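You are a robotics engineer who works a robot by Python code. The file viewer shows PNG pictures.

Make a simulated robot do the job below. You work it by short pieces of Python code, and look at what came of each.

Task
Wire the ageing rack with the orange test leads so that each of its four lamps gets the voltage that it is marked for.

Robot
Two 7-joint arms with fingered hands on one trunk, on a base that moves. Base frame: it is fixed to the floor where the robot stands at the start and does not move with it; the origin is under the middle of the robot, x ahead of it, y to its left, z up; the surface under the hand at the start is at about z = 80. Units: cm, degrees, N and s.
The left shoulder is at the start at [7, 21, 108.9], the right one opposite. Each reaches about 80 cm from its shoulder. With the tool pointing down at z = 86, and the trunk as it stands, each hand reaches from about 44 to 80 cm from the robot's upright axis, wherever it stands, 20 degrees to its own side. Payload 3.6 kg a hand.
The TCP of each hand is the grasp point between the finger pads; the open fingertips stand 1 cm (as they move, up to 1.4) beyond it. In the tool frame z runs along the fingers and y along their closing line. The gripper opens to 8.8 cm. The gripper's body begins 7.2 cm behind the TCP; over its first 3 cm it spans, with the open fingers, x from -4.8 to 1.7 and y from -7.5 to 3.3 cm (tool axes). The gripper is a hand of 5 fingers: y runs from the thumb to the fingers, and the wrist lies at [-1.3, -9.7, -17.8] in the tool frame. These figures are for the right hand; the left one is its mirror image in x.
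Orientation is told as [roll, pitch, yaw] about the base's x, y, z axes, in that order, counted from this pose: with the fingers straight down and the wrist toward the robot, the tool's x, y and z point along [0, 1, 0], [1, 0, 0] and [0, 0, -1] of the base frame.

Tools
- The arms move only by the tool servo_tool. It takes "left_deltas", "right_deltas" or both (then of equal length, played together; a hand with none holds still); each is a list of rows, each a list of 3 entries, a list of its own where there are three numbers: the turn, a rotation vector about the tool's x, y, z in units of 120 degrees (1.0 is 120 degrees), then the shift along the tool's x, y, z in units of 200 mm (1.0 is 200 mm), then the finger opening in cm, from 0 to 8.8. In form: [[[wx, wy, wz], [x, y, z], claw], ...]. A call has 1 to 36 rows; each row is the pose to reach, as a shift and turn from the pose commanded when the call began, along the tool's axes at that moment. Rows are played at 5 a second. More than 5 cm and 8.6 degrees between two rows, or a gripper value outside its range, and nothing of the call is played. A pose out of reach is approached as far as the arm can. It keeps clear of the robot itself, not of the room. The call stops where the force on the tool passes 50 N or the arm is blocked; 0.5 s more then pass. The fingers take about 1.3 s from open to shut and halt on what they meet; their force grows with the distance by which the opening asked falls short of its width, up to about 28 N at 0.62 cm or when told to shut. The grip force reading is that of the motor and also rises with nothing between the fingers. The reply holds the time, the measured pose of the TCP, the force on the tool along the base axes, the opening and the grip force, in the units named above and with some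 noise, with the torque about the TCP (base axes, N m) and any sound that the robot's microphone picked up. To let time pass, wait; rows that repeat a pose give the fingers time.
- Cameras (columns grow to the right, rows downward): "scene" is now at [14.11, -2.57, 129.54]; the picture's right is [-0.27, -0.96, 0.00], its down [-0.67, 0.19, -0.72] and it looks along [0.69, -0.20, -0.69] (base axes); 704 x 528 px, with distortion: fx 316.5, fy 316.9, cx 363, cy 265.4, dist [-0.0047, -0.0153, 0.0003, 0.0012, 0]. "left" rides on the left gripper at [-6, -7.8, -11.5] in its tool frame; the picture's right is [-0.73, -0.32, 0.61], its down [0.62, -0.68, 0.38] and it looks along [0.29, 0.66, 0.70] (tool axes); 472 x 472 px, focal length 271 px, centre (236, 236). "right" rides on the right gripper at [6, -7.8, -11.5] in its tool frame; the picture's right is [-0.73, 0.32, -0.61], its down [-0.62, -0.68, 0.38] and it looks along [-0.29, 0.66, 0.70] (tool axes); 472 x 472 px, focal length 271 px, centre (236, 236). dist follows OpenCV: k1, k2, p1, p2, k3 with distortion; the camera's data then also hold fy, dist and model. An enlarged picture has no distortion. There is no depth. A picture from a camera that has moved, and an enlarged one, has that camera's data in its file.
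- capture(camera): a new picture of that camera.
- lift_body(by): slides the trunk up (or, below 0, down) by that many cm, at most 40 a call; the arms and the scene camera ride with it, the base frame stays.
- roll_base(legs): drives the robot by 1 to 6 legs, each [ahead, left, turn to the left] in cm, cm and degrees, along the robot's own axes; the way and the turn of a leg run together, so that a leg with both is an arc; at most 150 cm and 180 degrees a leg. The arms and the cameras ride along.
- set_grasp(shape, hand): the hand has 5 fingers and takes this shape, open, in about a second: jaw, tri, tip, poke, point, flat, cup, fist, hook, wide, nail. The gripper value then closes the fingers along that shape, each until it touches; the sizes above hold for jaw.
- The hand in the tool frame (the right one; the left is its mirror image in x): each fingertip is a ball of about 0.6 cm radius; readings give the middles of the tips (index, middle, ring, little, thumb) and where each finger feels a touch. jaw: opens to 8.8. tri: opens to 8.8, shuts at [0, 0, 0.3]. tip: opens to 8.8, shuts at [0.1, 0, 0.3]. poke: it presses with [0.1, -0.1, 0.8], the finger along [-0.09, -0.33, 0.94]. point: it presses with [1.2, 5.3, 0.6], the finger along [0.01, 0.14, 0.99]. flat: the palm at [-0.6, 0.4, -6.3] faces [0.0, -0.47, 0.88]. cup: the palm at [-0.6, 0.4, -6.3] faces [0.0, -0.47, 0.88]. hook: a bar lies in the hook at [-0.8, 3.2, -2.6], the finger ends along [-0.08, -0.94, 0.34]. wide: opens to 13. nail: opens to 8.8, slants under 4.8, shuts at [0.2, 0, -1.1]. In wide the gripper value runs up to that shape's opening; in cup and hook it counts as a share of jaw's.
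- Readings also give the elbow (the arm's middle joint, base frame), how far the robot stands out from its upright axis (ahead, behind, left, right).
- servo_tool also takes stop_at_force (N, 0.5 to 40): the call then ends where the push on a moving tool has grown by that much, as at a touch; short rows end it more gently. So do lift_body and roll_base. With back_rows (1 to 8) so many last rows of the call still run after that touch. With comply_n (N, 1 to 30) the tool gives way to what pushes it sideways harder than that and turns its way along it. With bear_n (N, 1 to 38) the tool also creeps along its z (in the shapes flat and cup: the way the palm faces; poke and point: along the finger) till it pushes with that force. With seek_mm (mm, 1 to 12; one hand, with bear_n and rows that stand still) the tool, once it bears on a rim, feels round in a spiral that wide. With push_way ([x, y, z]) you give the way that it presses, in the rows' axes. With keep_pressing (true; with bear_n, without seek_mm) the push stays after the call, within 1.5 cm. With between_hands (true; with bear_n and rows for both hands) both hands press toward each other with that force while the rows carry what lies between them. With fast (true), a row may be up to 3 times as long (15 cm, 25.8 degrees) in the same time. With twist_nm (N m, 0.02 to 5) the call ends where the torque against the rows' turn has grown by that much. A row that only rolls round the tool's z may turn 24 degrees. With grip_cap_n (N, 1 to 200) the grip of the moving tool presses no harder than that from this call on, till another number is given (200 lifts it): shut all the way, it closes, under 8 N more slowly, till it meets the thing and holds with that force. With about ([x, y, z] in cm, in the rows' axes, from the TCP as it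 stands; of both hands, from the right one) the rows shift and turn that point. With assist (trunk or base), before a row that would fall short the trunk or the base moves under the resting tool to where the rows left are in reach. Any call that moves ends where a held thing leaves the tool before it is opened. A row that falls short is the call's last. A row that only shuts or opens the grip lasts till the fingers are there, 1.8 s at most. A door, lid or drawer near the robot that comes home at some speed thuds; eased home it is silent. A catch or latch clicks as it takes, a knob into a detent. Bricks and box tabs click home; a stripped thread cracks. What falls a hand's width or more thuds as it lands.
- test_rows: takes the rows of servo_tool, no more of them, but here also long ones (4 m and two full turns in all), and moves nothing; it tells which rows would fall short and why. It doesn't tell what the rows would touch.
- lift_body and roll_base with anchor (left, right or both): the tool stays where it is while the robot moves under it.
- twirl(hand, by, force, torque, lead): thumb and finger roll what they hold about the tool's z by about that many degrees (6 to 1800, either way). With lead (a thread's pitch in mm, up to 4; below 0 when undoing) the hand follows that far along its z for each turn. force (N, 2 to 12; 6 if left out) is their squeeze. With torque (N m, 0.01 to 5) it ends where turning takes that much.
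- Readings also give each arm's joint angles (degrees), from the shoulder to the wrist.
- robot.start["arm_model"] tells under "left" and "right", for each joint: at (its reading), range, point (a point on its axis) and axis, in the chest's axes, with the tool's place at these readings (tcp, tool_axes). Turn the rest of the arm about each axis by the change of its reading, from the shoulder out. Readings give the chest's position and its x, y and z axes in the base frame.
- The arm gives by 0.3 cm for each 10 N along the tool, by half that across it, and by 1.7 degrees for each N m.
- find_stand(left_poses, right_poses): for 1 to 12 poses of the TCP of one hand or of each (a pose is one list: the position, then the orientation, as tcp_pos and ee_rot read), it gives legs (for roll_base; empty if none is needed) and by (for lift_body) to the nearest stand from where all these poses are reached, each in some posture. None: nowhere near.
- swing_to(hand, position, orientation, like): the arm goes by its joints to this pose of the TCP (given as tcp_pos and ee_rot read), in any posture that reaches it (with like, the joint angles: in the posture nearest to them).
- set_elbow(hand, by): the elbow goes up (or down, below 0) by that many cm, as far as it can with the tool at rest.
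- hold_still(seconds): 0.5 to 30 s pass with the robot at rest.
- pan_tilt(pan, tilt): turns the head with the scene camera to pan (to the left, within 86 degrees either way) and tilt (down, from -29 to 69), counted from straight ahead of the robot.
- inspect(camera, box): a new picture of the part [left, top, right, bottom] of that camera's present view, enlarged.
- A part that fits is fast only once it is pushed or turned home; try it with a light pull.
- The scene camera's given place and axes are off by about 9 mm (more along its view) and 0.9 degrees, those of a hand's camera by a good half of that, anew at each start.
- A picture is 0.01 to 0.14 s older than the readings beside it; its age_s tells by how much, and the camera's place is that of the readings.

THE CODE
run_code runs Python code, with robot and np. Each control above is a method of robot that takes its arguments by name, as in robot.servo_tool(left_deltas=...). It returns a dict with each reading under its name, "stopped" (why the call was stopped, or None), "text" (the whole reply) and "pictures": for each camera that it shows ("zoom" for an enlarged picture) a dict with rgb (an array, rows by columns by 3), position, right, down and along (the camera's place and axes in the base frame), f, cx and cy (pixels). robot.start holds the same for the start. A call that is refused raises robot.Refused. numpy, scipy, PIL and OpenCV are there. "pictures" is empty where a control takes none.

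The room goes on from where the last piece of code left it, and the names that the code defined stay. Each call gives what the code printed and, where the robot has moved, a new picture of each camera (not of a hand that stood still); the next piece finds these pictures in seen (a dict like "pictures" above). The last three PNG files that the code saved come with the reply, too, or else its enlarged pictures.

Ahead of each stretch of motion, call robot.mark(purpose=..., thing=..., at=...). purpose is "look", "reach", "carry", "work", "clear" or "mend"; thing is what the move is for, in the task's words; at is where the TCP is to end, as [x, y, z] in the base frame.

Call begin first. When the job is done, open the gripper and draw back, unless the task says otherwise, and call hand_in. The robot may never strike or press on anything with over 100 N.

Request:
begin()

```text
The code runs in /workdir/runs/start0.
time: 0.0
left_tcp_pos: [55.13, 13.83, 123.28]
left_ee_rot: [0.0, 0.2, 0.0]
left_force: [-0.9, 0.3, 0.3]
left_moment: [0.01, -0.03, -0.01]
left_gripper_width: 8.75
left_grasp_force: 0.0
left_shape: jaw
left_fingertips: [[-0.47, 4.89, 0.14], [0.88, 5.0, 0.33], [2.27, 4.96, 0.08], [3.57, 4.79, -1.69], [-0.03, -5.08, 0.14]]
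left_joint angles: [142.6, 29.1, -110.4, 77.6, 106.1, -80.9, 44.8]
left_elbow: [24.87, 33.73, 130.59]
right_tcp_pos: [47.95, -30.54, 123.0]
right_ee_rot: [0.0, 0.1, 0.0]
right_force: [-1.0, 0.0, -0.1]
right_moment: [0.02, 0.01, -0.01]
right_gripper_width: 8.78
right_grasp_force: 0.1
right_shape: jaw
right_fingertips: [[0.47, 4.91, 0.23], [-0.9, 4.98, 0.39], [-2.31, 4.95, 0.03], [-3.56, 4.77, -1.54], [0.03, -5.05, 0.13]]
right_joint angles: [-9.0, 132.7, 37.3, 91.9, 118.7, -73.8, 26.9]
right_elbow: [12.81, -42.49, 130.32]
trunk travel left (down, up): [-62.5, 31.5]
robot x, y, heading: [0.29, -0.2, 0.0]
stands out: [61.5, 26.7, 41.1, 50.2]
chest position: [0.3, -0.07, 108.99]
chest axes: [[1.0, 0.0, -0.0023], [0.0, 1.0, 0.0006], [0.0023, -0.0006, 1.0]]
head pan, tilt: [-15.8, 43.8]
at 0 s; pictures: scene, right, left
```

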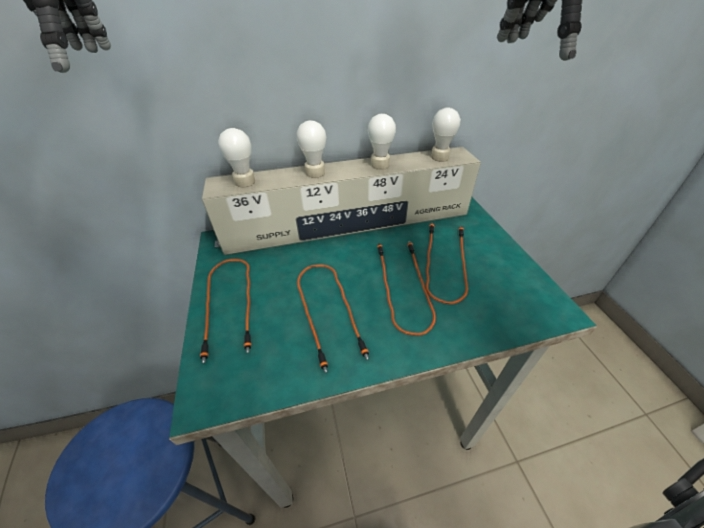

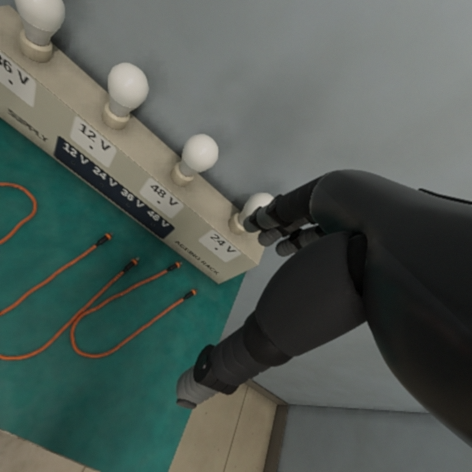

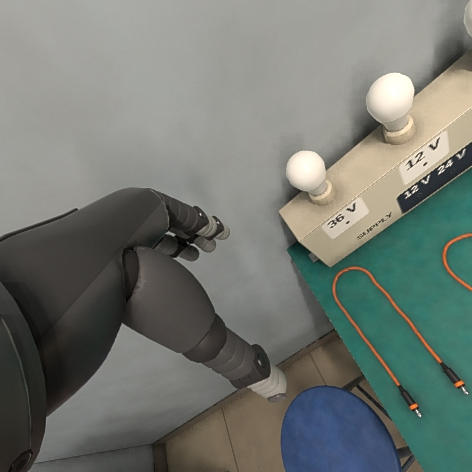

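```python
import numpy as np, json
from PIL import Image
print(robot.start.keys())
for k,v in robot.start['pictures'].items():
    print(k,{a:b for a,b in v.items() if a!='rgb'})
print(robot.start['arm_model'])
r=robot.inspect(camera='scene',box=[190,90,490,290])
print(r['text'])
z=r['pictures']['zoom']; print({a:b for a,b in z.items() if a!='rgb'}, z['rgb'].shape)
r=robot.inspect(camera='scene',box=[280,170,420,260])
r=robot.inspect(camera='scene',box=[180,220,490,400])
```

```text
dict_keys(['stopped', 'text', 'time', 'left_tcp_pos', 'left_ee_rot', 'left_force', 'left_moment', 'left_gripper_width', 'left_grasp_force', 'left_shape', 'left_fingertips', 'left_joint angles', 'left_elbow', 'right_tcp_pos', 'right_ee_rot', 'right_force', 'right_moment', 'right_gripper_width', 'right_grasp_force', 'right_shape', 'right_fingertips', 'right_joint angles', 'right_elbow', 'trunk travel left (down, up)', 'robot x, y, heading', 'stands out', 'chest position', 'chest axes', 'head pan, tilt', 'pictures', 'arm_model'])
scene {'position': array([ 14.11,  -2.57, 129.54]), 'right': array([-2.73e-01, -9.62e-01,  1.00e-04]), 'down': array([-0.6677,  0.1894, -0.7199]), 'along': array([ 0.6925, -0.1966, -0.6941]), 'f': 316.5, 'cx': 363.0, 'cy': 265.4, 'fy': 316.9, 'dist': array([-0.0047, -0.0153,  0.0003,  0.0012,  0.    ]), 'model': 'radial', 'age_s': 0.048}
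right {'position': array([ 40.06, -24.62, 134.45]), 'right': array([ 0.3229, -0.7259,  0.6072]), 'down': array([-0.6821, -0.6233, -0.3824]), 'along': array([ 0.6561, -0.2907, -0.6965]), 'f': 271.4, 'cx': 236.0, 'cy': 236.0, 'age_s': 0.03}
left {'position': array([ 47.36,   7.81, 134.63]), 'right': array([-0.3221, -0.7261, -0.6074]), 'down': array([-0.6815,  0.6232, -0.3834]), 'along': array([ 0.657 ,  0.2905, -0.6957]), 'f': 271.4, 'cx': 236.0, 'cy': 236.0, 'age_s': 0.023}
{'left': {'at': [142.56, 29.09, -110.38, 77.63, 106.09, -80.86, 44.82], 'range': [[-66.0, 170.0], [-23.0, 147.0], [-147.0, 147.0], [2.0, 144.0], [-164.0, 164.0], [-81.0, 81.0], [-172.0, 172.0]], 'point': [[6.75, 14.3, 0.02], [6.75, 21.09, 0.02], [11.62, 25.57, 6.41], [24.6, 33.64, 21.78], [31.85, 29.05, 26.43], [44.8, 15.27, 32.32], [48.13, 15.27, 27.94]], 'axis': [[0.0, -1.0, 0.0006], [-0.7954, 0.0003, 0.606], [-0.5296, -0.4866, -0.6948], [0.6431, 0.3039, -0.703], [-0.6538, 0.6958, -0.2974], [-0.5614, -0.7096, -0.4259], [-0.6048, 0.0004, 0.7964]], 'slides': [False, False, False, False, False, False, False], 'tcp': [54.56, 14.0, 14.57], 'tool_axes': [[0.0, 1.0, -0.0005], [1.0, 0.0, 0.0037], [0.0037, -0.0005, -1.0]]}, 'right': {'at': [-9.01, 132.72, 37.29, 91.87, 118.72, -73.75, 26.94], 'range': [[-66.0, 170.0], [-23.0, 147.0], [-147.0, 147.0], [2.0, 144.0], [-164.0, 164.0], [-81.0, 81.0], [-172.0, 172.0]], 'point': [[6.74, -14.17, 0.04], [6.74, -20.97, 0.04], [7.71, -27.73, 6.21], [12.44, -42.3, 21.54], [20.76, -40.34, 26.27], [37.61, -31.73, 32.1], [40.94, -31.73, 27.73]], 'axis': [[0.0, -1.0, 0.0006], [-0.988, 0.0001, 0.1543], [0.1047, -0.7343, 0.6707], [-0.5084, 0.5401, 0.6707], [0.8508, 0.4349, 0.2948], [0.3605, -0.8914, 0.2746], [0.605, -0.0006, -0.7962]], 'slides': [False, False, False, False, False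, False, False], 'tcp': [47.37, -30.48, 14.36], 'tool_axes': [[0.0003, 1.0, -0.0006], [1.0, -0.0003, 0.004], [0.004, -0.0006, -1.0]]}}
2.33 times; it has an f, cx and cy of its own
{'position': array([ 14.11,  -2.57, 129.54]), 'right': array([-2.73e-01, -9.62e-01,  1.00e-04]), 'down': array([-0.6677,  0.1894, -0.7199]), 'along': array([ 0.6925, -0.1966, -0.6941]), 'f': 736.5, 'cx': 407.3, 'cy': 439.7, 'age_s': 0.048} (525, 704, 3)
at 0 s; pictures: 002_zoom.png, 003_zoom.png, 004_zoom.png
```

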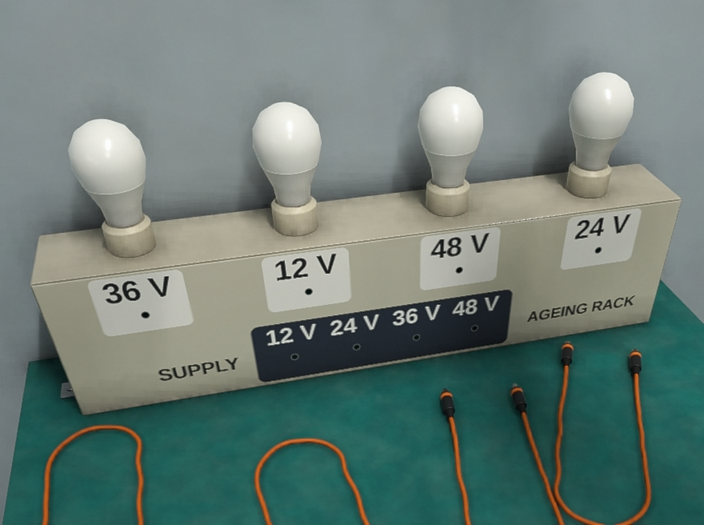

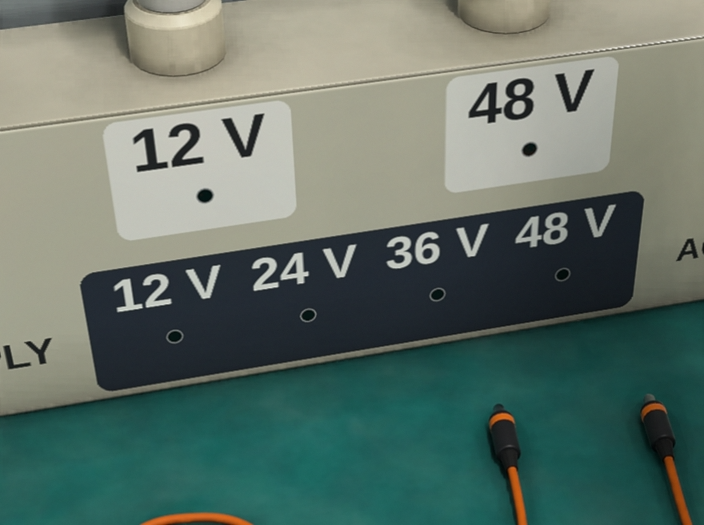

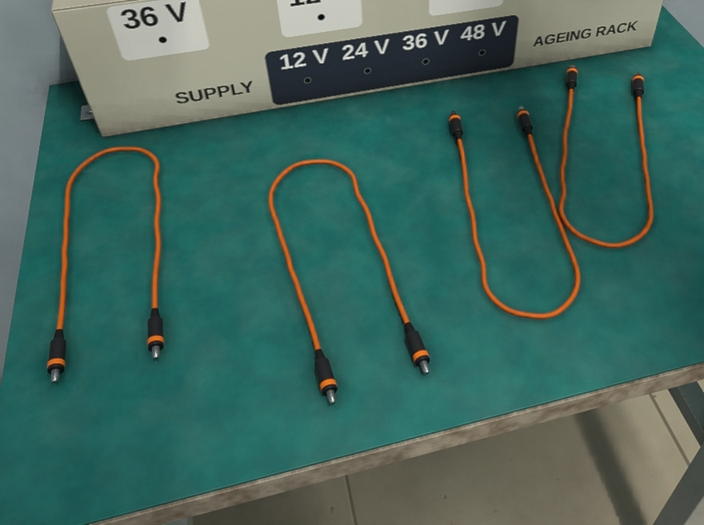

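```python
Z={}
def zoom(name,cam,box):
    r=robot.inspect(camera=cam,box=box); z=r['pictures']['zoom']; Z[name]=z
    Image.fromarray(z['rgb']).save(name+'.png'); print(name,z['rgb'].shape,z['f'],z['cx'],z['cy'])
    return z
zoom('sA','scene',[170,295,290,385])
zoom('sB','scene',[285,300,405,390])
zoom('sC','scene',[360,200,480,290])
```

```text
sA (525, 704, 3) 1829.7 1126.1 -171.3
sB (525, 704, 3) 1841.4 457.3 -200.9
sC (525, 704, 3) 1847.2 19.0 381.5
at 0 s; pictures: sA.png, sB.png, sC.png
```

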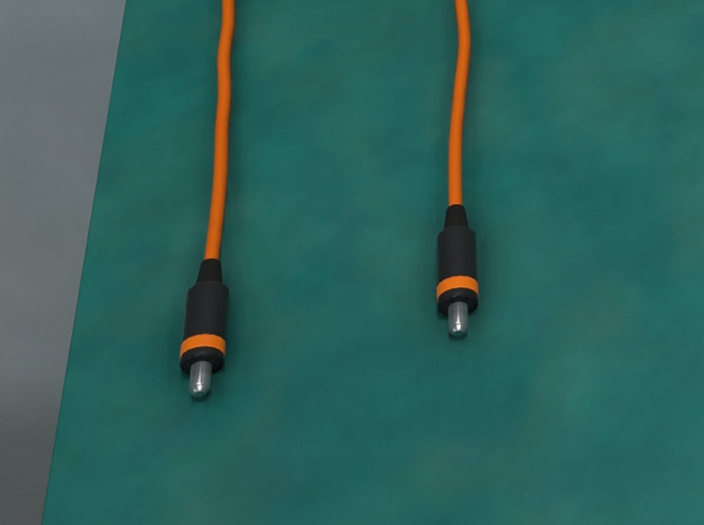

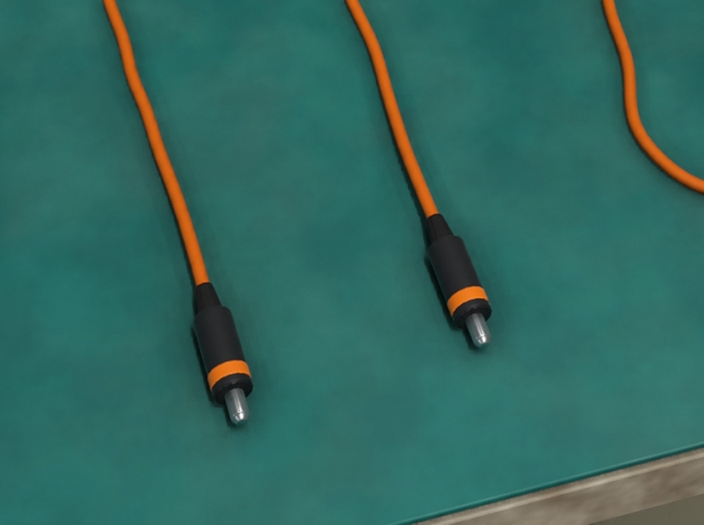

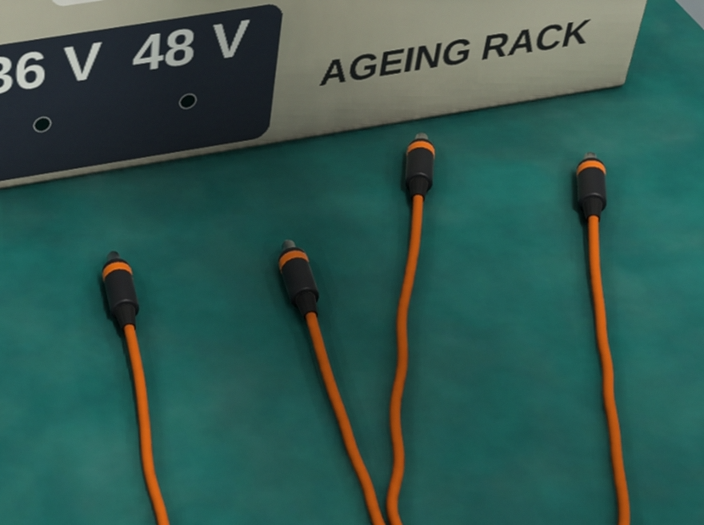

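```python
zoom('lA','left',[372,340,472,440])
zoom('lB','left',[272,120,472,320])
zoom('rA','right',[40,110,250,320])
```

```text
lA (472, 472, 3) 1281.2 -641.9 -490.9
lB (472, 472, 3) 640.6 -85.0 273.8
rA (472, 472, 3) 610.1 440.5 283.2
at 0 s; pictures: lA.png, lB.png, rA.png
```

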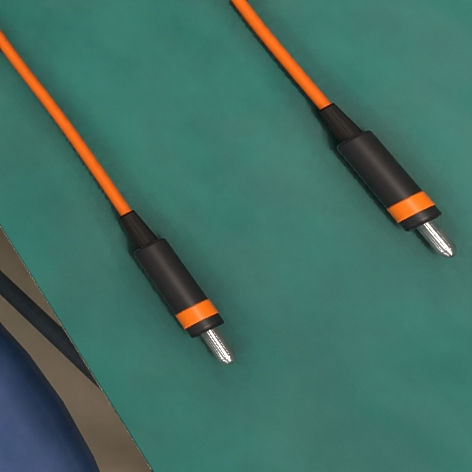

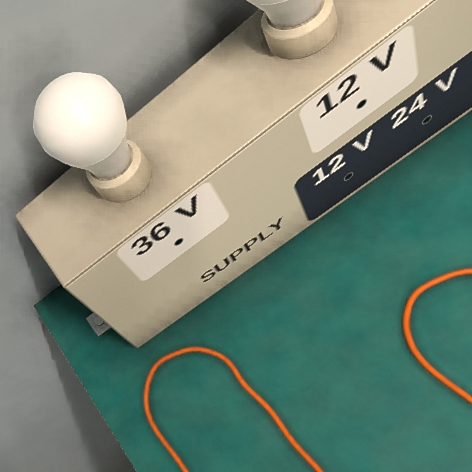

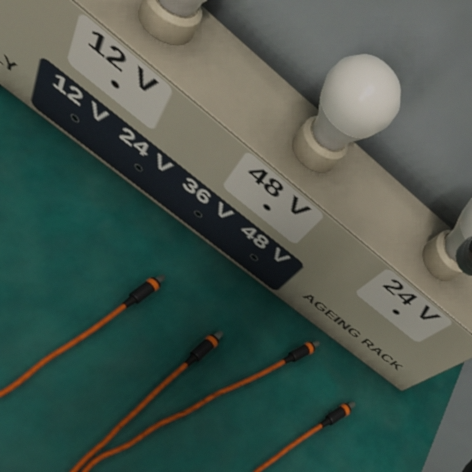

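```python
import cv2
def ray(p,u,v):
    x=(u-p['cx'])/p['f']; y=(v-p['cy'])/p.get('fy',p['f'])
    if 'dist' in p:
        K=np.array([[p['f'],0,p['cx']],[0,p['fy'],p['cy']],[0,0,1.]])
        x,y=cv2.undistortPoints(np.array([[[u,v]]],float),K,np.array(p['dist'],float))[0,0]
    d=p['along']+x*p['right']+y*p['down']
    return np.array(p['position'],float), d/np.linalg.norm(d)
def proj(p,X):
    d=np.array(X,float)-p['position']; z=d@p['along']
    x=d@p['right']/z; y=d@p['down']/z
    if 'dist' in p:
        k1,k2,p1,p2,k3=p['dist']; r2=x*x+y*y; s=1+k1*r2+k2*r2*r2
        x,y=x*s+2*p1*x*y+p2*(r2+2*x*x), y*s+p1*(r2+2*y*y)+2*p2*x*y
    return np.array([p['cx']+p['f']*x,p['cy']+p.get('fy',p['f'])*y])
def tri(rays):
    A=np.zeros((3,3));b=np.zeros(3)
    for o,d in rays:
        M=np.eye(3)-np.outer(d,d);A+=M;b+=M@o
    X=np.linalg.solve(A,b)
    return X,[round(float(np.linalg.norm(np.cross(X-o,d))),2) for o,d in rays]
def onz(p,u,v,z):
    o,d=ray(p,u,v); return o+d*(z-o[2])/d[2]
np.set_printoptions(precision=2,suppress=True,linewidth=150)
S=robot.start['pictures']
zoom('sR','scene',[190,90,490,290])
sR=Z['sR']
pts={'L36':[('sR',145,315),('lB',179,242)],
'L12':[('sR',308.5,292),('lB',362,104),('rA',115,85)],
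'L48':[('sR',459,270),('rA',267,207)],
'L24':[('sR',598,250.5),('rA',396,311)],
'S12':[('sR',294.5,357),('lB',349,176),('rA',75,119)],
'S24':[('sR',357,347),('lB',427,120),('rA',138,167)],
'S36':[('sR',416,338),('rA',198,213)],
'S48':[('sR',474,328),('rA',254,257)],
'botL':[('sR',83,414),('lB',138,347)],
'botR':[('sR',649,321),('rA',404,390)],
'topL':[('sR',32,285),('lB',62,286)],
'A1tip':[('sA',200,394),('lA',229,361)],
'A2tip':[('sA',458,334),('lA',451,253)],
'A1back':[('sA',212,260),('lA',126,213)],
'A2back':[('sA',455,206),('lA',326,106)],
'C1back':[('sC',129,325),('rA',127,304)],
'C2back':[('sC',311,314),('rA',189,362)],
'D1back':[('sC',418,196),('rA',285,361)],
'D2back':[('sC',594,217),('rA',322,425)],
}
for k,l in pts.items():
    print(k,*tri([ray(Z[n],u,v) for n,u,v in l]))
```

```text
sR (525, 704, 3) 736.5 407.3 439.7
L36 [73.32  5.45 91.82] [0.55, 0.55]
L12 [74.68 -9.62 90.33] [0.66, 0.89, 0.3]
L48 [ 74.33 -24.97  91.09] [0.01, 0.01]
L24 [ 74.5  -40.02  90.88] [0.16, 0.16]
S12 [74.68 -7.54 83.01] [0.6, 0.85, 0.33]
S24 [ 74.72 -13.94  82.95] [0.67, 0.93, 0.28]
S36 [ 74.58 -20.67  83.54] [0.02, 0.02]
S48 [ 74.5  -27.1   83.62] [0.01, 0.01]
botL [73.27 13.44 82.1 ] [0.4, 0.4]
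botR [ 75.21 -49.03  79.94] [0.17, 0.17]
topL [73.45 13.48 96.3 ] [0.53, 0.53]
A1tip [46.82 15.89 81.47] [0.17, 0.17]
A2tip [46.92  8.83 81.25] [0.21, 0.21]
A1back [51.15 15.81 81.83] [0.23, 0.23]
A2back [51.26  8.81 81.64] [0.29, 0.29]
C1back [ 64.58 -21.4   80.84] [0.02, 0.02]
C2back [ 63.5  -28.56  80.65] [0.07, 0.07]
D1back [ 69.01 -35.69  80.86] [0.06, 0.06]
D2back [ 65.83 -42.21  80.76] [0.11, 0.11]
at 0 s; pictures: sR.png
```

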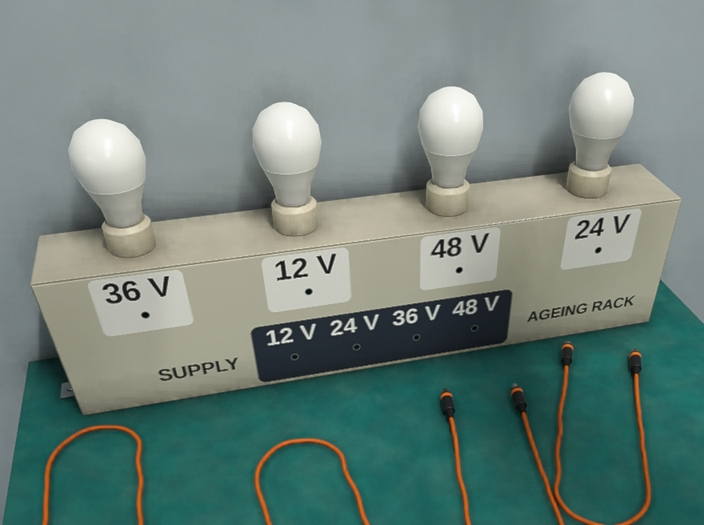

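```python
S0=dict(robot.start['pictures'])
zoom('fL','scene',[20,0,140,90]); zoom('fR','scene',[480,0,600,90])
zoom('fr','right',[150,150,420,420]); zoom('fl','left',[50,150,320,420])
robot.mark(purpose='reach',thing='plug of an orange test lead',at=[47.95,-30.54,123.0])
r=robot.set_grasp(shape='tip',hand='right')
print(r['text'])
```

```text
fL (525, 704, 3) 1443.9 1736.9 1337.7
fR (525, 704, 3) 1693.8 -616.7 1467.1
fr (472, 472, 3) 474.5 150.3 150.3
fl (472, 472, 3) 474.5 325.2 150.3
time: 0.9
left_tcp_pos: [55.15, 13.8, 123.24]
left_ee_rot: [0.1, 0.2, 0.0]
left_force: [-0.5, 0.2, 0.0]
left_moment: [0.03, 0.01, -0.01]
left_gripper_width: 8.75
left_grasp_force: 0.2
left_shape: jaw
left_fingertips: [[-0.47, 4.89, 0.14], [0.88, 5.0, 0.33], [2.27, 4.96, 0.08], [3.57, 4.79, -1.69], [-0.03, -5.08, 0.14]]
left_joint angles: [142.5, 29.0, -110.4, 77.6, 106.1, -80.9, 44.8]
left_elbow: [24.85, 33.56, 130.53]
right_tcp_pos: [47.98, -30.58, 123.03]
right_ee_rot: [0.1, 0.2, 0.0]
right_force: [0.1, 0.7, 0.2]
right_moment: [-0.01, -0.01, 0.01]
right_gripper_width: 8.81
right_grasp_force: 0.0
right_shape: tip
right_fingertips: [[-0.04, 4.91, 0.2], [-0.79, -0.34, -3.55], [-2.13, -0.69, -4.21], [-3.12, -0.74, -4.7], [0.03, -5.05, 0.13]]
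right_joint angles: [-9.1, 132.8, 37.3, 91.7, 118.8, -73.8, 26.8]
right_elbow: [12.81, -42.49, 130.32]
trunk travel left (down, up): [-62.5, 31.5]
robot x, y, heading: [0.29, -0.2, 0.0]
stands out: [61.5, 26.7, 41.1, 50.2]
chest position: [0.3, -0.07, 108.99]
chest axes: [[1.0, 0.0, -0.0023], [0.0, 1.0, 0.0006], [0.0023, -0.0006, 1.0]]
head pan, tilt: [-15.8, 43.8]
at 1 s; pictures: scene, fR.png, fr.png, fl.png
```

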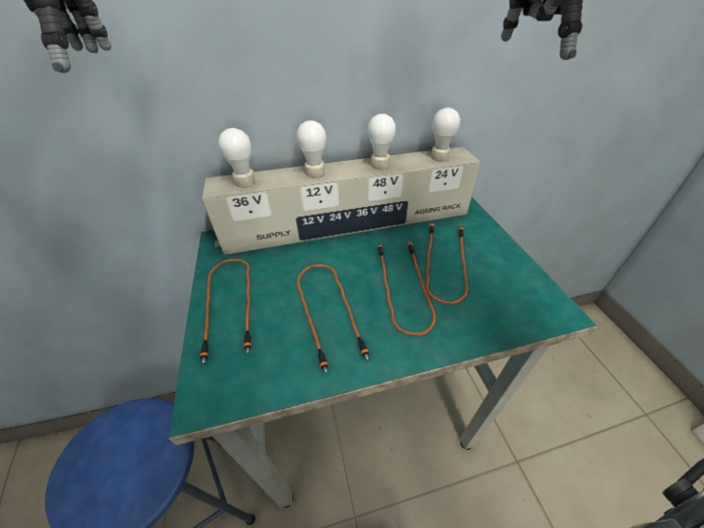

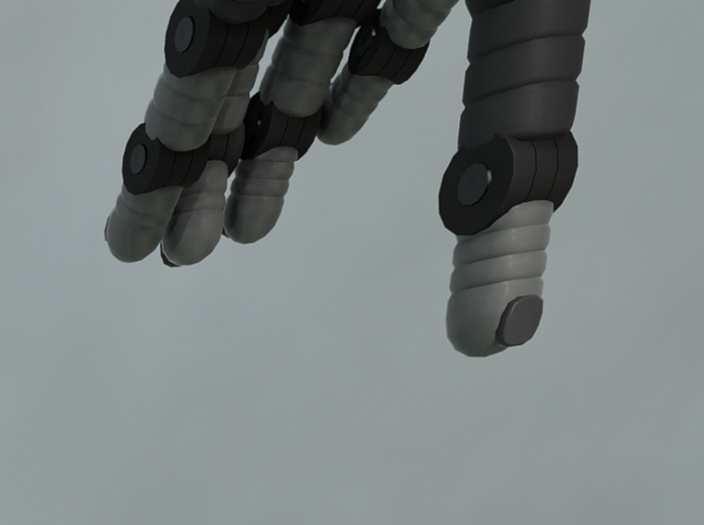

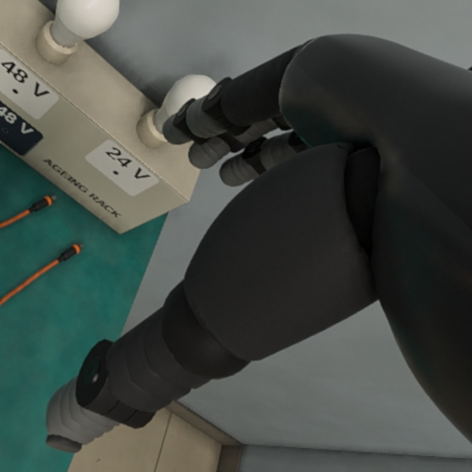

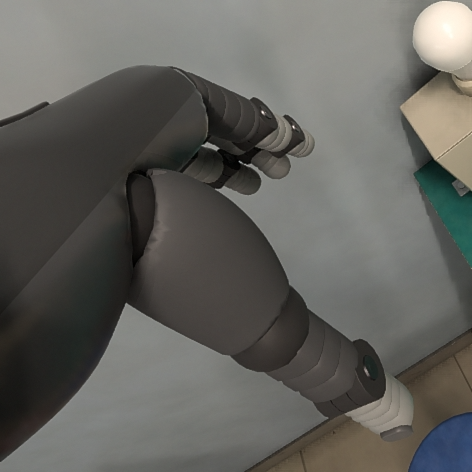

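```python
zoom('fR2','scene',[480,0,600,90])
zoom('fr2','right',[150,150,420,420])
r=robot.capture(camera='left'); Image.fromarray(r['pictures']['left']['rgb']).save('l.png')
```

```text
fR2 (525, 704, 3) 1693.8 -616.7 1467.1
fr2 (472, 472, 3) 474.5 150.3 150.3
at 1 s; pictures: fR2.png, fr2.png, l.png
```

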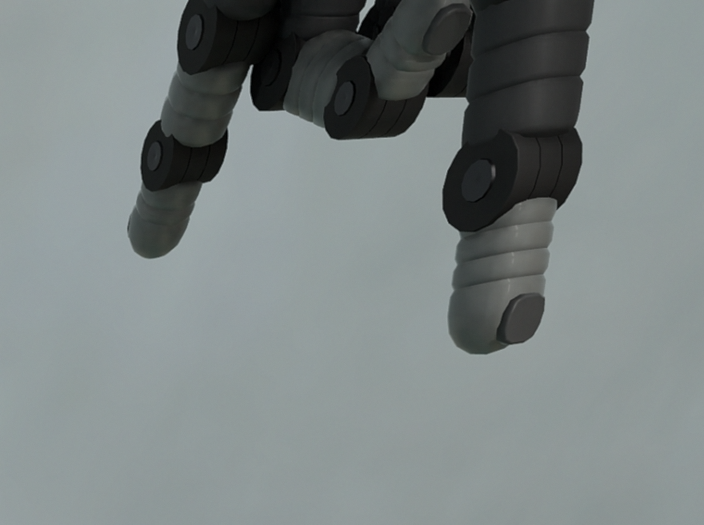

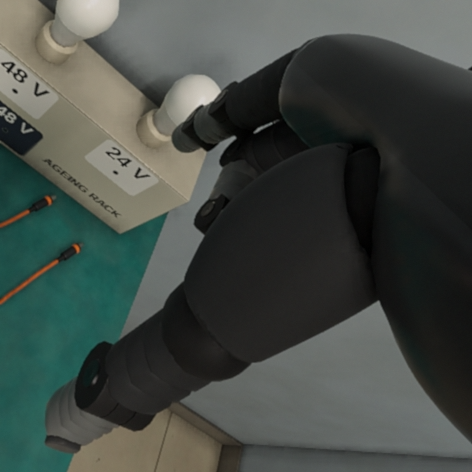

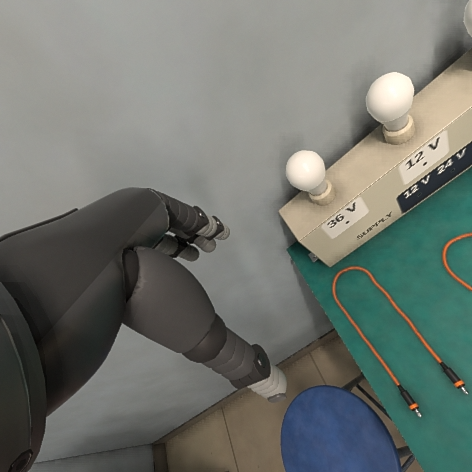

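```python
from scipy.spatial.transform import Rotation as Rot
from scipy.optimize import least_squares
R0=np.array([[0,1,0],[1,0,0],[0,0,-1.]]).T
def e2R(e): return Rot.from_euler('xyz',e,degrees=True).as_matrix()@R0
def R2e(R): return Rot.from_matrix(R@R0.T).as_euler('xyz',degrees=True)
AM=robot.start['arm_model']
def fk(h,q):
    m=AM[h]; R=np.eye(3); t=np.zeros(3); P=[]
    for i in range(7):
        a=np.array(m['axis'][i]); a=a/np.linalg.norm(a); p=np.array(m['point'][i])
        P.append(R@p+t)
        Ri=Rot.from_rotvec(a*np.radians(q[i]-m['at'][i])).as_matrix()
        t=R@(p-Ri@p)+t; R=R@Ri
    return R@np.array(m['tcp'])+t, R@np.array(m['tool_axes']).T, P
def ik(h,p,R,q0,chest=(0.3,-0.07,109.),head=0,w=0.002):
    Rc=Rot.from_euler('z',head,degrees=True).as_matrix()
    pc=Rc.T@(np.array(p)-chest); Rr=Rc.T@R
    rg=np.array(AM[h]['range']); mid=rg.mean(1); half=(rg[:,1]-rg[:,0])/2
    def f(q):
        a,b,_=fk(h,q)
        return np.r_[a-pc,30*Rot.from_matrix(b@Rr.T).as_rotvec(),0.15*((q-mid)/half)**3]
    s=least_squares(f,np.clip(q0,rg[:,0]+1,rg[:,1]-1),bounds=(rg[:,0],rg[:,1]),max_nfev=60)
    return s.x,np.linalg.norm(s.fun[:6]),np.min(np.minimum(s.x-rg[:,0],rg[:,1]-s.x))
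def plugR(h,yaw,th=35,roll=0):
    # pin along heading yaw, index side forward
    t=np.radians(th)
    z=np.array([np.sin(t),0,-np.cos(t)]); y=np.array([0,-1.,0]) if h=='right' else np.array([0,1.,0])
    R=np.c_[np.cross(y,z),y,z]
    return Rot.from_euler('z',yaw,degrees=True).as_matrix()@Rot.from_euler('x',roll,degrees=True).as_matrix()@R
s=Z
for n,a,b in [('A1',('sA',200,396),('sA',212,260)),('A2',('sA',458,336),('sA',455,206)),('B1',('sB',240,422),('sB',203,284)),('B2',('sB',483,346),('sB',433,216)),
  ('C1',('sC',113,252),('sC',129,325)),('C2',('sC',289,241),('sC',311,314)),('D1',('sC',422,133),('sC',418,196)),('D2',('sC',590,152),('sC',594,217))]:
    A=onz(Z[a[0]],a[1],a[2],80.7);B=onz(Z[b[0]],b[1],b[2],80.7);d=A-B
    print(n,A,B,np.linalg.norm(d),np.degrees(np.arctan2(d[1],d[0])))
for u,v in [(170,438),(596,326),(200,233)]: print(onz(S0['scene'],u,v,80))
rng=np.random.default_rng(0)
def sols(h,p,R,n=10,**k):
    rg=np.array(AM[h]['range']); out=[]
    for i in range(n):
        q,e,m=ik(h,p,R,rng.uniform(rg[:,0],rg[:,1])*0.8,**k)
        if e<0.2 and all(np.abs(q-o[0]).max()>15 for o in out): out.append((q,e,m))
    return out
for nm,p,R in [('pickC1',[67,-21.4,80.9],plugR('right',0)),('S48',[72.5,-27,83.7],plugR('right',0)),('S12',[72.5,-7.5,83.7],plugR('right',0)),('pickB',[49,-4,80.9],plugR('right',180)),('pickA',[50,16,80.9],plugR('right',180))]:
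    for ch in [(0.3,0,109),(10,0,115)]:
        print(nm,ch)
        for q,e,m in sols('right',p,R,6,chest=np.array(ch)): print('   ',q.round(0),round(e,2),round(m),fk('right',q)[2][3]+ch)
```

```text
A1 [47.31 16.01 80.7 ] [52.07 16.01 80.7 ] 4.761482401214628 179.98132947068558
A2 [47.28  8.75 80.7 ] [52.07  8.75 80.7 ] 4.789580924336769 179.98430895214673
B1 [40.09 -3.56 80.7 ] [44.75 -3.34 80.7 ] 4.660487081602228 -177.25251133114705
B2 [ 40.49 -10.84  80.7 ] [ 45.16 -10.61  80.7 ] 4.67866496481678 -177.10805483966473
C1 [ 69.16 -22.21  80.7 ] [ 64.74 -21.44  80.7 ] 4.486074438892472 -9.88075212408252
C2 [ 67.84 -29.43  80.7 ] [ 63.39 -28.58  80.7 ] 4.537890757201904 -10.844848282186911
D1 [ 73.22 -37.89  80.7 ] [ 69.14 -35.83  80.7 ] 4.569870354033915 -26.876513738484622
D2 [ 69.93 -44.37  80.7 ] [ 65.82 -42.34  80.7 ] 4.588625579450524 -26.34268633990689
[36.52 20.23 80.  ]
[ 35.66 -54.47  80.  ]
[86.18 19.92 80.  ]
pickC1 (0.3, 0, 109)
    [  93.   19. -125.   73.   55.  -78.  170.] 0.0 2 [ 36.84 -28.83 109.1 ]
    [ 38. -18.   7.  73. -57. -77.  99.] 0.0 4 [ 27.36 -12.    87.67]
pickC1 (10, 0, 115)
    [  99.   15. -146.   94. -122.   74.   17.] 0.0 1 [ 46.75 -27.46 117.71]
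    [ 100.   14. -147.   94.   59.  -73. -162.] 0.0 0 [ 46.82 -26.98 118.07]
    [ 15. -18.   1.  94. 124.  76. -82.] 0.0 5 [ 27.36 -11.39  87.74]
    [ 15. -17.   0.  94. -55. -77.  98.] 0.0 4 [ 27.37 -11.84  87.59]
S48 (0.3, 0, 109)
    [ 52. -12.  15.  56. -56. -71.  98.] 0.0 10 [ 32.48 -15.37  92.57]
    [101. -20. 147.  56. 160. -29. 137.] 0.0 0 [ 36.4  -12.09 112.07]
S48 (10, 0, 115)
    [  87.   33. -119.   85.   42.  -81.  172.] 0.0 0 [ 43.74 -35.57 112.28]
    [ 28. -16.  11.  85. 127.  73. -89.] 0.0 7 [ 33.24 -13.3   90.16]
    [ 28. -14.   9.  85. -51. -74.  92.] 0.0 7 [ 33.19 -14.1   89.9 ]
S12 (0.3, 0, 109)
    [ 72. -18. -41.  15. -15. -80. 136.] 0.01 1 [ 34.93  -9.73 102.27]
    [  81.  -16. -115.   15. -121.   76.  -34.] 0.03 5 [ 35.31  -9.99 103.54]
    [ 74. -16. -61.  15.   4. -80. 139.] 0.01 1 [ 35.08  -9.95 102.54]
S12 (10, 0, 115)
pickB (0.3, 0, 109)
    [ 79.  19. -99.  56. 139. -79. -53.] 0.0 2 [ 36.31 -28.45 102.94]
pickB (10, 0, 115)
    [  78.   30. -111.   83.  -41.   58.  129.] 0.0 23 [ 44.   -33.78 108.49]
    [ 68.  32. -95.  83. 125. -65. -43.] 0.0 16 [ 42.26 -34.65 104.47]
pickA (0.3, 0, 109)
pickA (10, 0, 115)
    [  73.   -4. -106.   54.  -41.   59.  137.] 0.0 19 [ 45.63 -15.96 105.54]
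at 1 s; pictures: none, as the robot has not moved
```

```python
def unit(v): v=np.array(v,float); return v/np.linalg.norm(v,axis=-1,keepdims=True)
def rv(a,t): return Rot.from_rotvec(np.outer(np.atleast_1d(t),a)).as_matrix()
def ang(a,u,v):
    u=u-np.outer(u@a,a) if u.ndim>1 else u-(u@a)*a
    v=v-np.outer(v@a,a) if v.ndim>1 else v-(v@a)*a
    return np.arctan2(np.cross(u,v)@a,np.sum(u*v,-1))
def dec3(a1,a2,a3,R,sg):
    q=R@a3; c=a1@a2
    al=(c*(a2@a3)-q@a1)/(c*c-1); be=(c*(q@a1)-a2@a3)/(c*c-1)
    n=np.cross(a1,a2); g2=(1-al**2-be**2-2*al*be*c)/(n@n)
    z=np.outer(al,a1)+np.outer(be,a2)+sg*np.outer(np.sqrt(np.clip(g2,0,None)),n)
    t2=ang(a2,a3,z); t1=ang(a1,z,q)
    R3=np.transpose(rv(a1,t1)@rv(a2,t2),(0,2,1))@R
    u=unit(np.cross(a3,a2)); t3=ang(a3,u,R3@u)
    return np.c_[t1,t2,t3]
PSI=np.radians(np.arange(0,360,4))
def allik(h,p,R,chest,head=0):
    m=AM[h]; A=unit(m['axis']); P=np.array(m['point']); at=np.array(m['at']); rg=np.array(m['range'])
    Rc=Rot.from_euler('z',head,degrees=True).as_matrix()
    pc=Rc.T@(np.array(p,float)-chest); Rr=Rc.T@R@np.array(m['tool_axes'])
    S=P[1];W0=P[5];E=P[3]
    W=pc+Rr@(W0-np.array(m['tcp'])); L=np.linalg.norm(W-S)
    t4=np.radians(np.linspace(12,144,400)-at[3]); Ws=E+rv(A[3],t4)@(W0-E); Ls=np.linalg.norm(Ws-S,axis=1)
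    if L>Ls.max() or L<Ls.min(): return None
    i=np.argmin(abs(Ls-L)); R4=rv(A[3],t4[i])[0]; u=unit(Ws[i]-S); v=unit(W-S)
    ax=np.cross(u,v); Ra=Rot.from_rotvec(unit(ax)*np.arctan2(np.linalg.norm(ax),u@v)).as_matrix()
    Rs=rv(v,PSI)@Ra; El=(S+Rs@(E-S))@Rc.T+chest
    Rw=np.transpose(Rs@R4,(0,2,1))@Rr
    out=[]
    for s1 in (1,-1):
        a=dec3(A[0],A[1],A[2],Rs,s1)
        for s2 in (1,-1):
            b=dec3(A[4],A[5],A[6],Rw,s2)
            q=np.degrees(np.c_[a,np.full(len(a),t4[i]),b])+at; q=(q+180)%360-180
            out.append(np.c_[q,np.minimum(q-rg[:,0],rg[:,1]-q).min(1),El])
    return np.vstack(out)
def best(h,p,R,chest,head=0,fam=None):
    o=allik(h,p,R,np.array(chest,float),head)
    if o is None: return None
    o=o[o[:,10]>88]
    if fam is not None: o=o[fam(o)]
    return o[np.argmax(o[:,7])] if len(o) else None
poses={'pA1':([50.3,16,81],180,0),'pA2':([50.3,8.8,81],180,0),'pB1':([43,-3.4,81],183,0),'pB2':([43.4,-10.7,81],183,0),
'pC1':([66.3,-21.7,81],-10,0),'pC2':([65,-28.9,81],-10,0),'pD1':([70.6,-36.5,81],-27,0),'pD2':([67.3,-43,81],-27,0)}
sock={'S12':[74.5,-7.5,83.5],'S24':[74.5,-14,83.5],'S36':[74.5,-20.6,83.5],'S48':[74.5,-27.1,83.5],'L36':[74.5,5.4,91],'L12':[74.5,-9.7,91],'L48':[74.5,-24.9,91],'L24':[74.5,-40,91]}
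for k,v in sock.items():
    for ro in (0,20): poses[k+'_%d'%ro]=(np.array(v)-[2,0,0],0,ro)
print(plugR('right',0,35,20)@np.array([-1.3,-9.7,-17.8]))
print(' '*18,' '.join('%6s'%k for k in poses))
for ch in [(0,0,109),(8,0,109),(8,0,119),(8,8,115),(12,0,119),(12,8,119),(12,8,125),(15,8,125),(12,15,119)]:
    l=[]
    for k,(p,y,ro) in poses.items():
        b=best('right',p,plugR('right',y,35,ro),ch); l.append('%6d'%(b[7] if b is not None else -99))
    print('%18s'%(ch,),' '.join(l))
```

```text
[-11.27   4.38  16.32]
                      pA1    pA2    pB1    pB2    pC1    pC2    pD1    pD2  S12_0 S12_20  S24_0 S24_20  S36_0 S36_20  S48_0 S48_20  L36_0 L36_20  L12_0 L12_20  L48_0 L48_20  L24_0 L24_20
       (0, 0, 109)    -99     -5     18     12      6      7     15     14    -99     18      9     19     12     21     14     23    -99    -99      6     15     10     19     18     25
       (8, 0, 109)     18     24     27     22      3      2      4      8      4     15      6     15      7     17      8     19     -5      8      4     14      6     16     11     20
       (8, 0, 119)      9     22     28     24      3      8     10     14      6     17      8     19     10     20     12     23    -99      9      5     16      9     19     16     27
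       (8, 8, 115)     23     23     23     17      6      9     15     18      7     17      8     19     11     22     14     26      3     13      5     15     10     21     19     28
      (12, 0, 119)     19     29     32     27      2      6      8     11      4     15      6     15      6     18      9     21     -3     10      5     14      5     16     12     24
      (12, 8, 119)     29     28     27     23      7     11     14     19      6     16      6     18     11     22     14     26      2     14      4     15      8     20     19     30
      (12, 8, 125)     26     28     29     23     12     16     19     23      7     19     11     21     15     25     20     26      3     14      5     16     12     24     22     36
      (15, 8, 125)     31     32     31     26     11     16     17     21      6     16     10     18     14     21     19     21      2     13      3     14     11     21     20     33
     (12, 15, 119)     29     25     22     16     12     16     22     26      6     18     11     22     15     27     19     31      5     14      5     16     11     24     26     35
at 1 s; pictures: none, as the robot has not moved
```

```python
for n,(u,v,z) in {'legL':(287,505,0),'legR':(466,447,0),'stoolfoot':(250,522,0),'wallfloor':(20,436,0),'corner':(600,298,0),'stoolseat':(120,470,46),'stoolseatR':(193,450,46),'base':(680,490,90)}.items(): print(n,onz(S0['scene'],u,v,z))
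poses={k:v for k,v in poses.items() if k[0]=='p'}
for k,ro in [('S12',15),('S24',15),('S36',0),('S48',15),('L36',35),('L12',30),('L48',30),('L24',20)]: poses[k]=(np.array(sock[k])-[1.5,0,0],0,ro)
print(' '*22,' '.join('%4s'%k for k in poses))
res=[]
for hd in (0,15,30,45):
  for x in (0,4,8):
    for y in (0,5,10):
      for z in (112,118,124):
        l=[]
        for k,(p,yw,ro) in poses.items():
            b=best('right',p,plugR('right',yw,37,ro),(x,y,z),hd); l.append(b[7] if b is not None else -99)
        res.append((min(l),(hd,x,y,z),l))
for hd in (0,15,30,45):
    for m,c,l in sorted([r for r in res if r[1][0]==hd],key=lambda r:-r[0])[:5]: print('%22s'%(c,),' '.join('%4d'%a for a in l))
```

```text
legL [40.09 16.38  0.  ]
legR [ 39.76 -49.5    0.  ]
stoolfoot [38.64 28.5   0.  ]
wallfloor [ 87.74 116.25   0.  ]
corner [  84.59 -154.47    0.  ]
stoolseat [47.4  46.43 46.  ]
stoolseatR [47.6  30.14 46.  ]
base [ 11.23 -36.82  90.  ]
                        pA1  pA2  pB1  pB2  pC1  pC2  pD1  pD2  S12  S24  S36  S48  L36  L12  L48  L24
       (0, 8, 10, 124)   16   17   22   16   14   19   25   28   20   23   19   28   25   25   33   40
       (0, 8, 10, 118)   21   20   22   15   10   14   19   23   16   19   14   27   23   23   29   34
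       (0, 4, 10, 118)    8   10   17   11   11   16   17   28   20   22   17   31   24   25   31   36
       (0, 4, 10, 112)   12   12   16    9    7    9   19   23   17   19   14   26   22   22   28   32
        (0, 8, 5, 118)   19   21   25   20    7   11   14   18   15   16   11   23   22   21   27   30
      (15, 4, 10, 124)   21   20   23   17   18   23   33   37   20   24   23   28   25   26   35   43
      (15, 8, 10, 124)   29   27   27   21   15   21   27   32   16   19   20   22   21   22   33   41
       (15, 4, 5, 124)   19   21   27   21   15   19   26   29   18   21   20   27   23   24   31   38
      (15, 4, 10, 118)   24   21   21   14   13   18   27   32   16   19   18   28   21   21   29   37
       (15, 8, 5, 124)   29   29   31   25   12   17   22   26   14   16   17   21   20   20   28   35
       (30, 0, 5, 124)   22   22   26   20   20   24   39   43   20   23   26   30   24   25   35   44
      (30, 4, 10, 124)   30   28   28   20   20   25   40   45   18   22   26   33   22   25   43   54
       (30, 0, 0, 124)   20   23   30   24   16   20   34   36   18   20   22   28   23   23   30   39
       (30, 4, 5, 124)   31   30   31   25   17   21   33   37   16   19   21   27   20   22   32   45
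       (30, 0, 5, 118)   25   23   24   17   16   22   36   40   15   18   22   30   19   20   32   41
      (45, 8, 10, 118)   39   35   32   29   24   30   40   39   24   30   29   35   25   26   34   41
       (45, 4, 5, 112)   34   28   28   27   24   31   43   40   25   29   28   36   25   29   38   44
      (45, 4, 10, 118)   34   29   33   23   27   33   41   42   23   30   33   33   30   36   33   37
      (45, 8, 10, 112)   34   33   24   26   24   28   40   37   26   28   31   33   22   23   39   40
       (45, 0, 5, 124)   30   27   30   22   26   31   42   43   23   28   31   39   22   32   45   47
at 1 s; pictures: none, as the robot has not moved
```

```python
def show(ch,hd):
  print('stand',ch,hd)
  for k,(p,yw,ro) in poses.items():
    print(k)
    for nm,fam in [('j6<0',lambda o:(o[:,5]<0)&(o[:,1]<90)),('j6>0',lambda o:(o[:,5]>0)&(o[:,1]<90))]:
        b=best('right',p,plugR('right',yw,37,ro),ch,hd,fam)
        print('   ',nm,None if b is None else b.round(0))
show((1,5,123),33)
```

```text
stand (1, 5, 123) 33
pA1
    j6<0 [ 59.  41. -93.  61. 140. -58. -55.  23.  46. -12. 110.]
    j6>0 [  71.   39. -118.   61.  -17.   53.  114.   28.   47.  -10.  114.]
pA2
    j6<0 [ 57.  52. -92.  67. 141. -60. -60.  21.  45. -18. 111.]
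    j6>0 [  70.   49. -116.   67.  -21.   55.  111.   26.   47.  -16.  114.]
pB1
    j6<0 [ 43.  72. -87.  88. 139. -57. -68.  24.  41. -28. 114.]
    j6>0 [  61.   71. -110.   88.  -32.   53.  107.   28.   42.  -27.  116.]
pB2
    j6<0 [ 39.  78. -87.  84. 144. -62. -79.  19.  39. -30. 116.]
    j6>0 [  63.   77. -117.   84.  -28.   59.   96.   22.   41.  -29.  118.]
pC1
    j6<0 [ 19.  -4.  51.  85. -56. -60. 105.  19.  28.  -2.  95.]
    j6>0 [ 19.  -4.  51.  85. 124.  60. -75.  19.  28.  -2.  95.]
pC2
    j6<0 [ 68.   0. 122.  86. -42. -10.  24.  23.  43.   4. 110.]
    j6>0 [ 17.   0.  58.  86. 132.  56. -84.  23.  28.  -5.  94.]
pD1
    j6<0 [  56.   16.  105.   52. -116.  -33.  120.   39.   44.   -6.  106.]
    j6>0 [ 56.  16. 105.  52.  64.  33. -60.  39.  44.  -6. 106.]
pD2
    j6<0 [ 49.  20. 102.  56. -95. -32. 104.  43.  43.  -9. 104.]
    j6>0 [ 49.  20. 102.  56.  85.  32. -76.  43.  43.  -9. 104.]
S12
    j6<0 [ 32.  -7.  46.  78. -49. -63. 101.  16.  32.   2.  98.]
    j6>0 [  83.   54. -128.   78. -130.   62.   12.   19.   47.  -18.  119.]
S24
    j6<0 [ 82.  -3. 127.  80. -67. -13.  41.  20.  44.   7. 117.]
    j6>0 [  81.   63. -125.   80. -135.   59.    8.   22.   45.  -23.  119.]
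S36
    j6<0 [ 27.   2.  50.  77. -51. -56.  95.  25.  33.  -3.  97.]
    j6>0 [ 27.   2.  50.  77. 129.  56. -85.  25.  33.  -3.  97.]
S48
    j6<0 [ 69.   9. 114.  75. -51. -30.  32.  32.  45.  -0. 111.]
    j6>0 [  65.    7.  108.   75.  130.   34. -142.   30.   44.    0.  110.]
L36
    j6<0 [ 100.   47. -136.   85.   65.  -53. -160.   11.   48.  -14.  125.]
    j6>0 [  94.   50. -126.   85. -119.   58.   17.   21.   48.  -16.  123.]
L12
    j6<0 [ 96.  -5. 127.  91. -67. -28.  39.  18.  44.   8. 124.]
    j6>0 [  88.   73. -116.   91. -128.   58.    2.   23.   43.  -26.  121.]
L48
    j6<0 [ 82.  11. 112.  85. -56. -48.  31.  33.  47.   0. 118.]
    j6>0 [  37.   89.  -65.   85. -123.   46.  -20.   35.   37.  -33.  121.]
L24
    j6<0 [ 76.  31. 111.  67. -57. -44.  26.  36.  48. -11. 116.]
    j6>0 [ -33.   77.   18.   67. -126.   47.  -50.   33.   34.  -35.  116.]
at 1 s; pictures: none, as the robot has not moved
```

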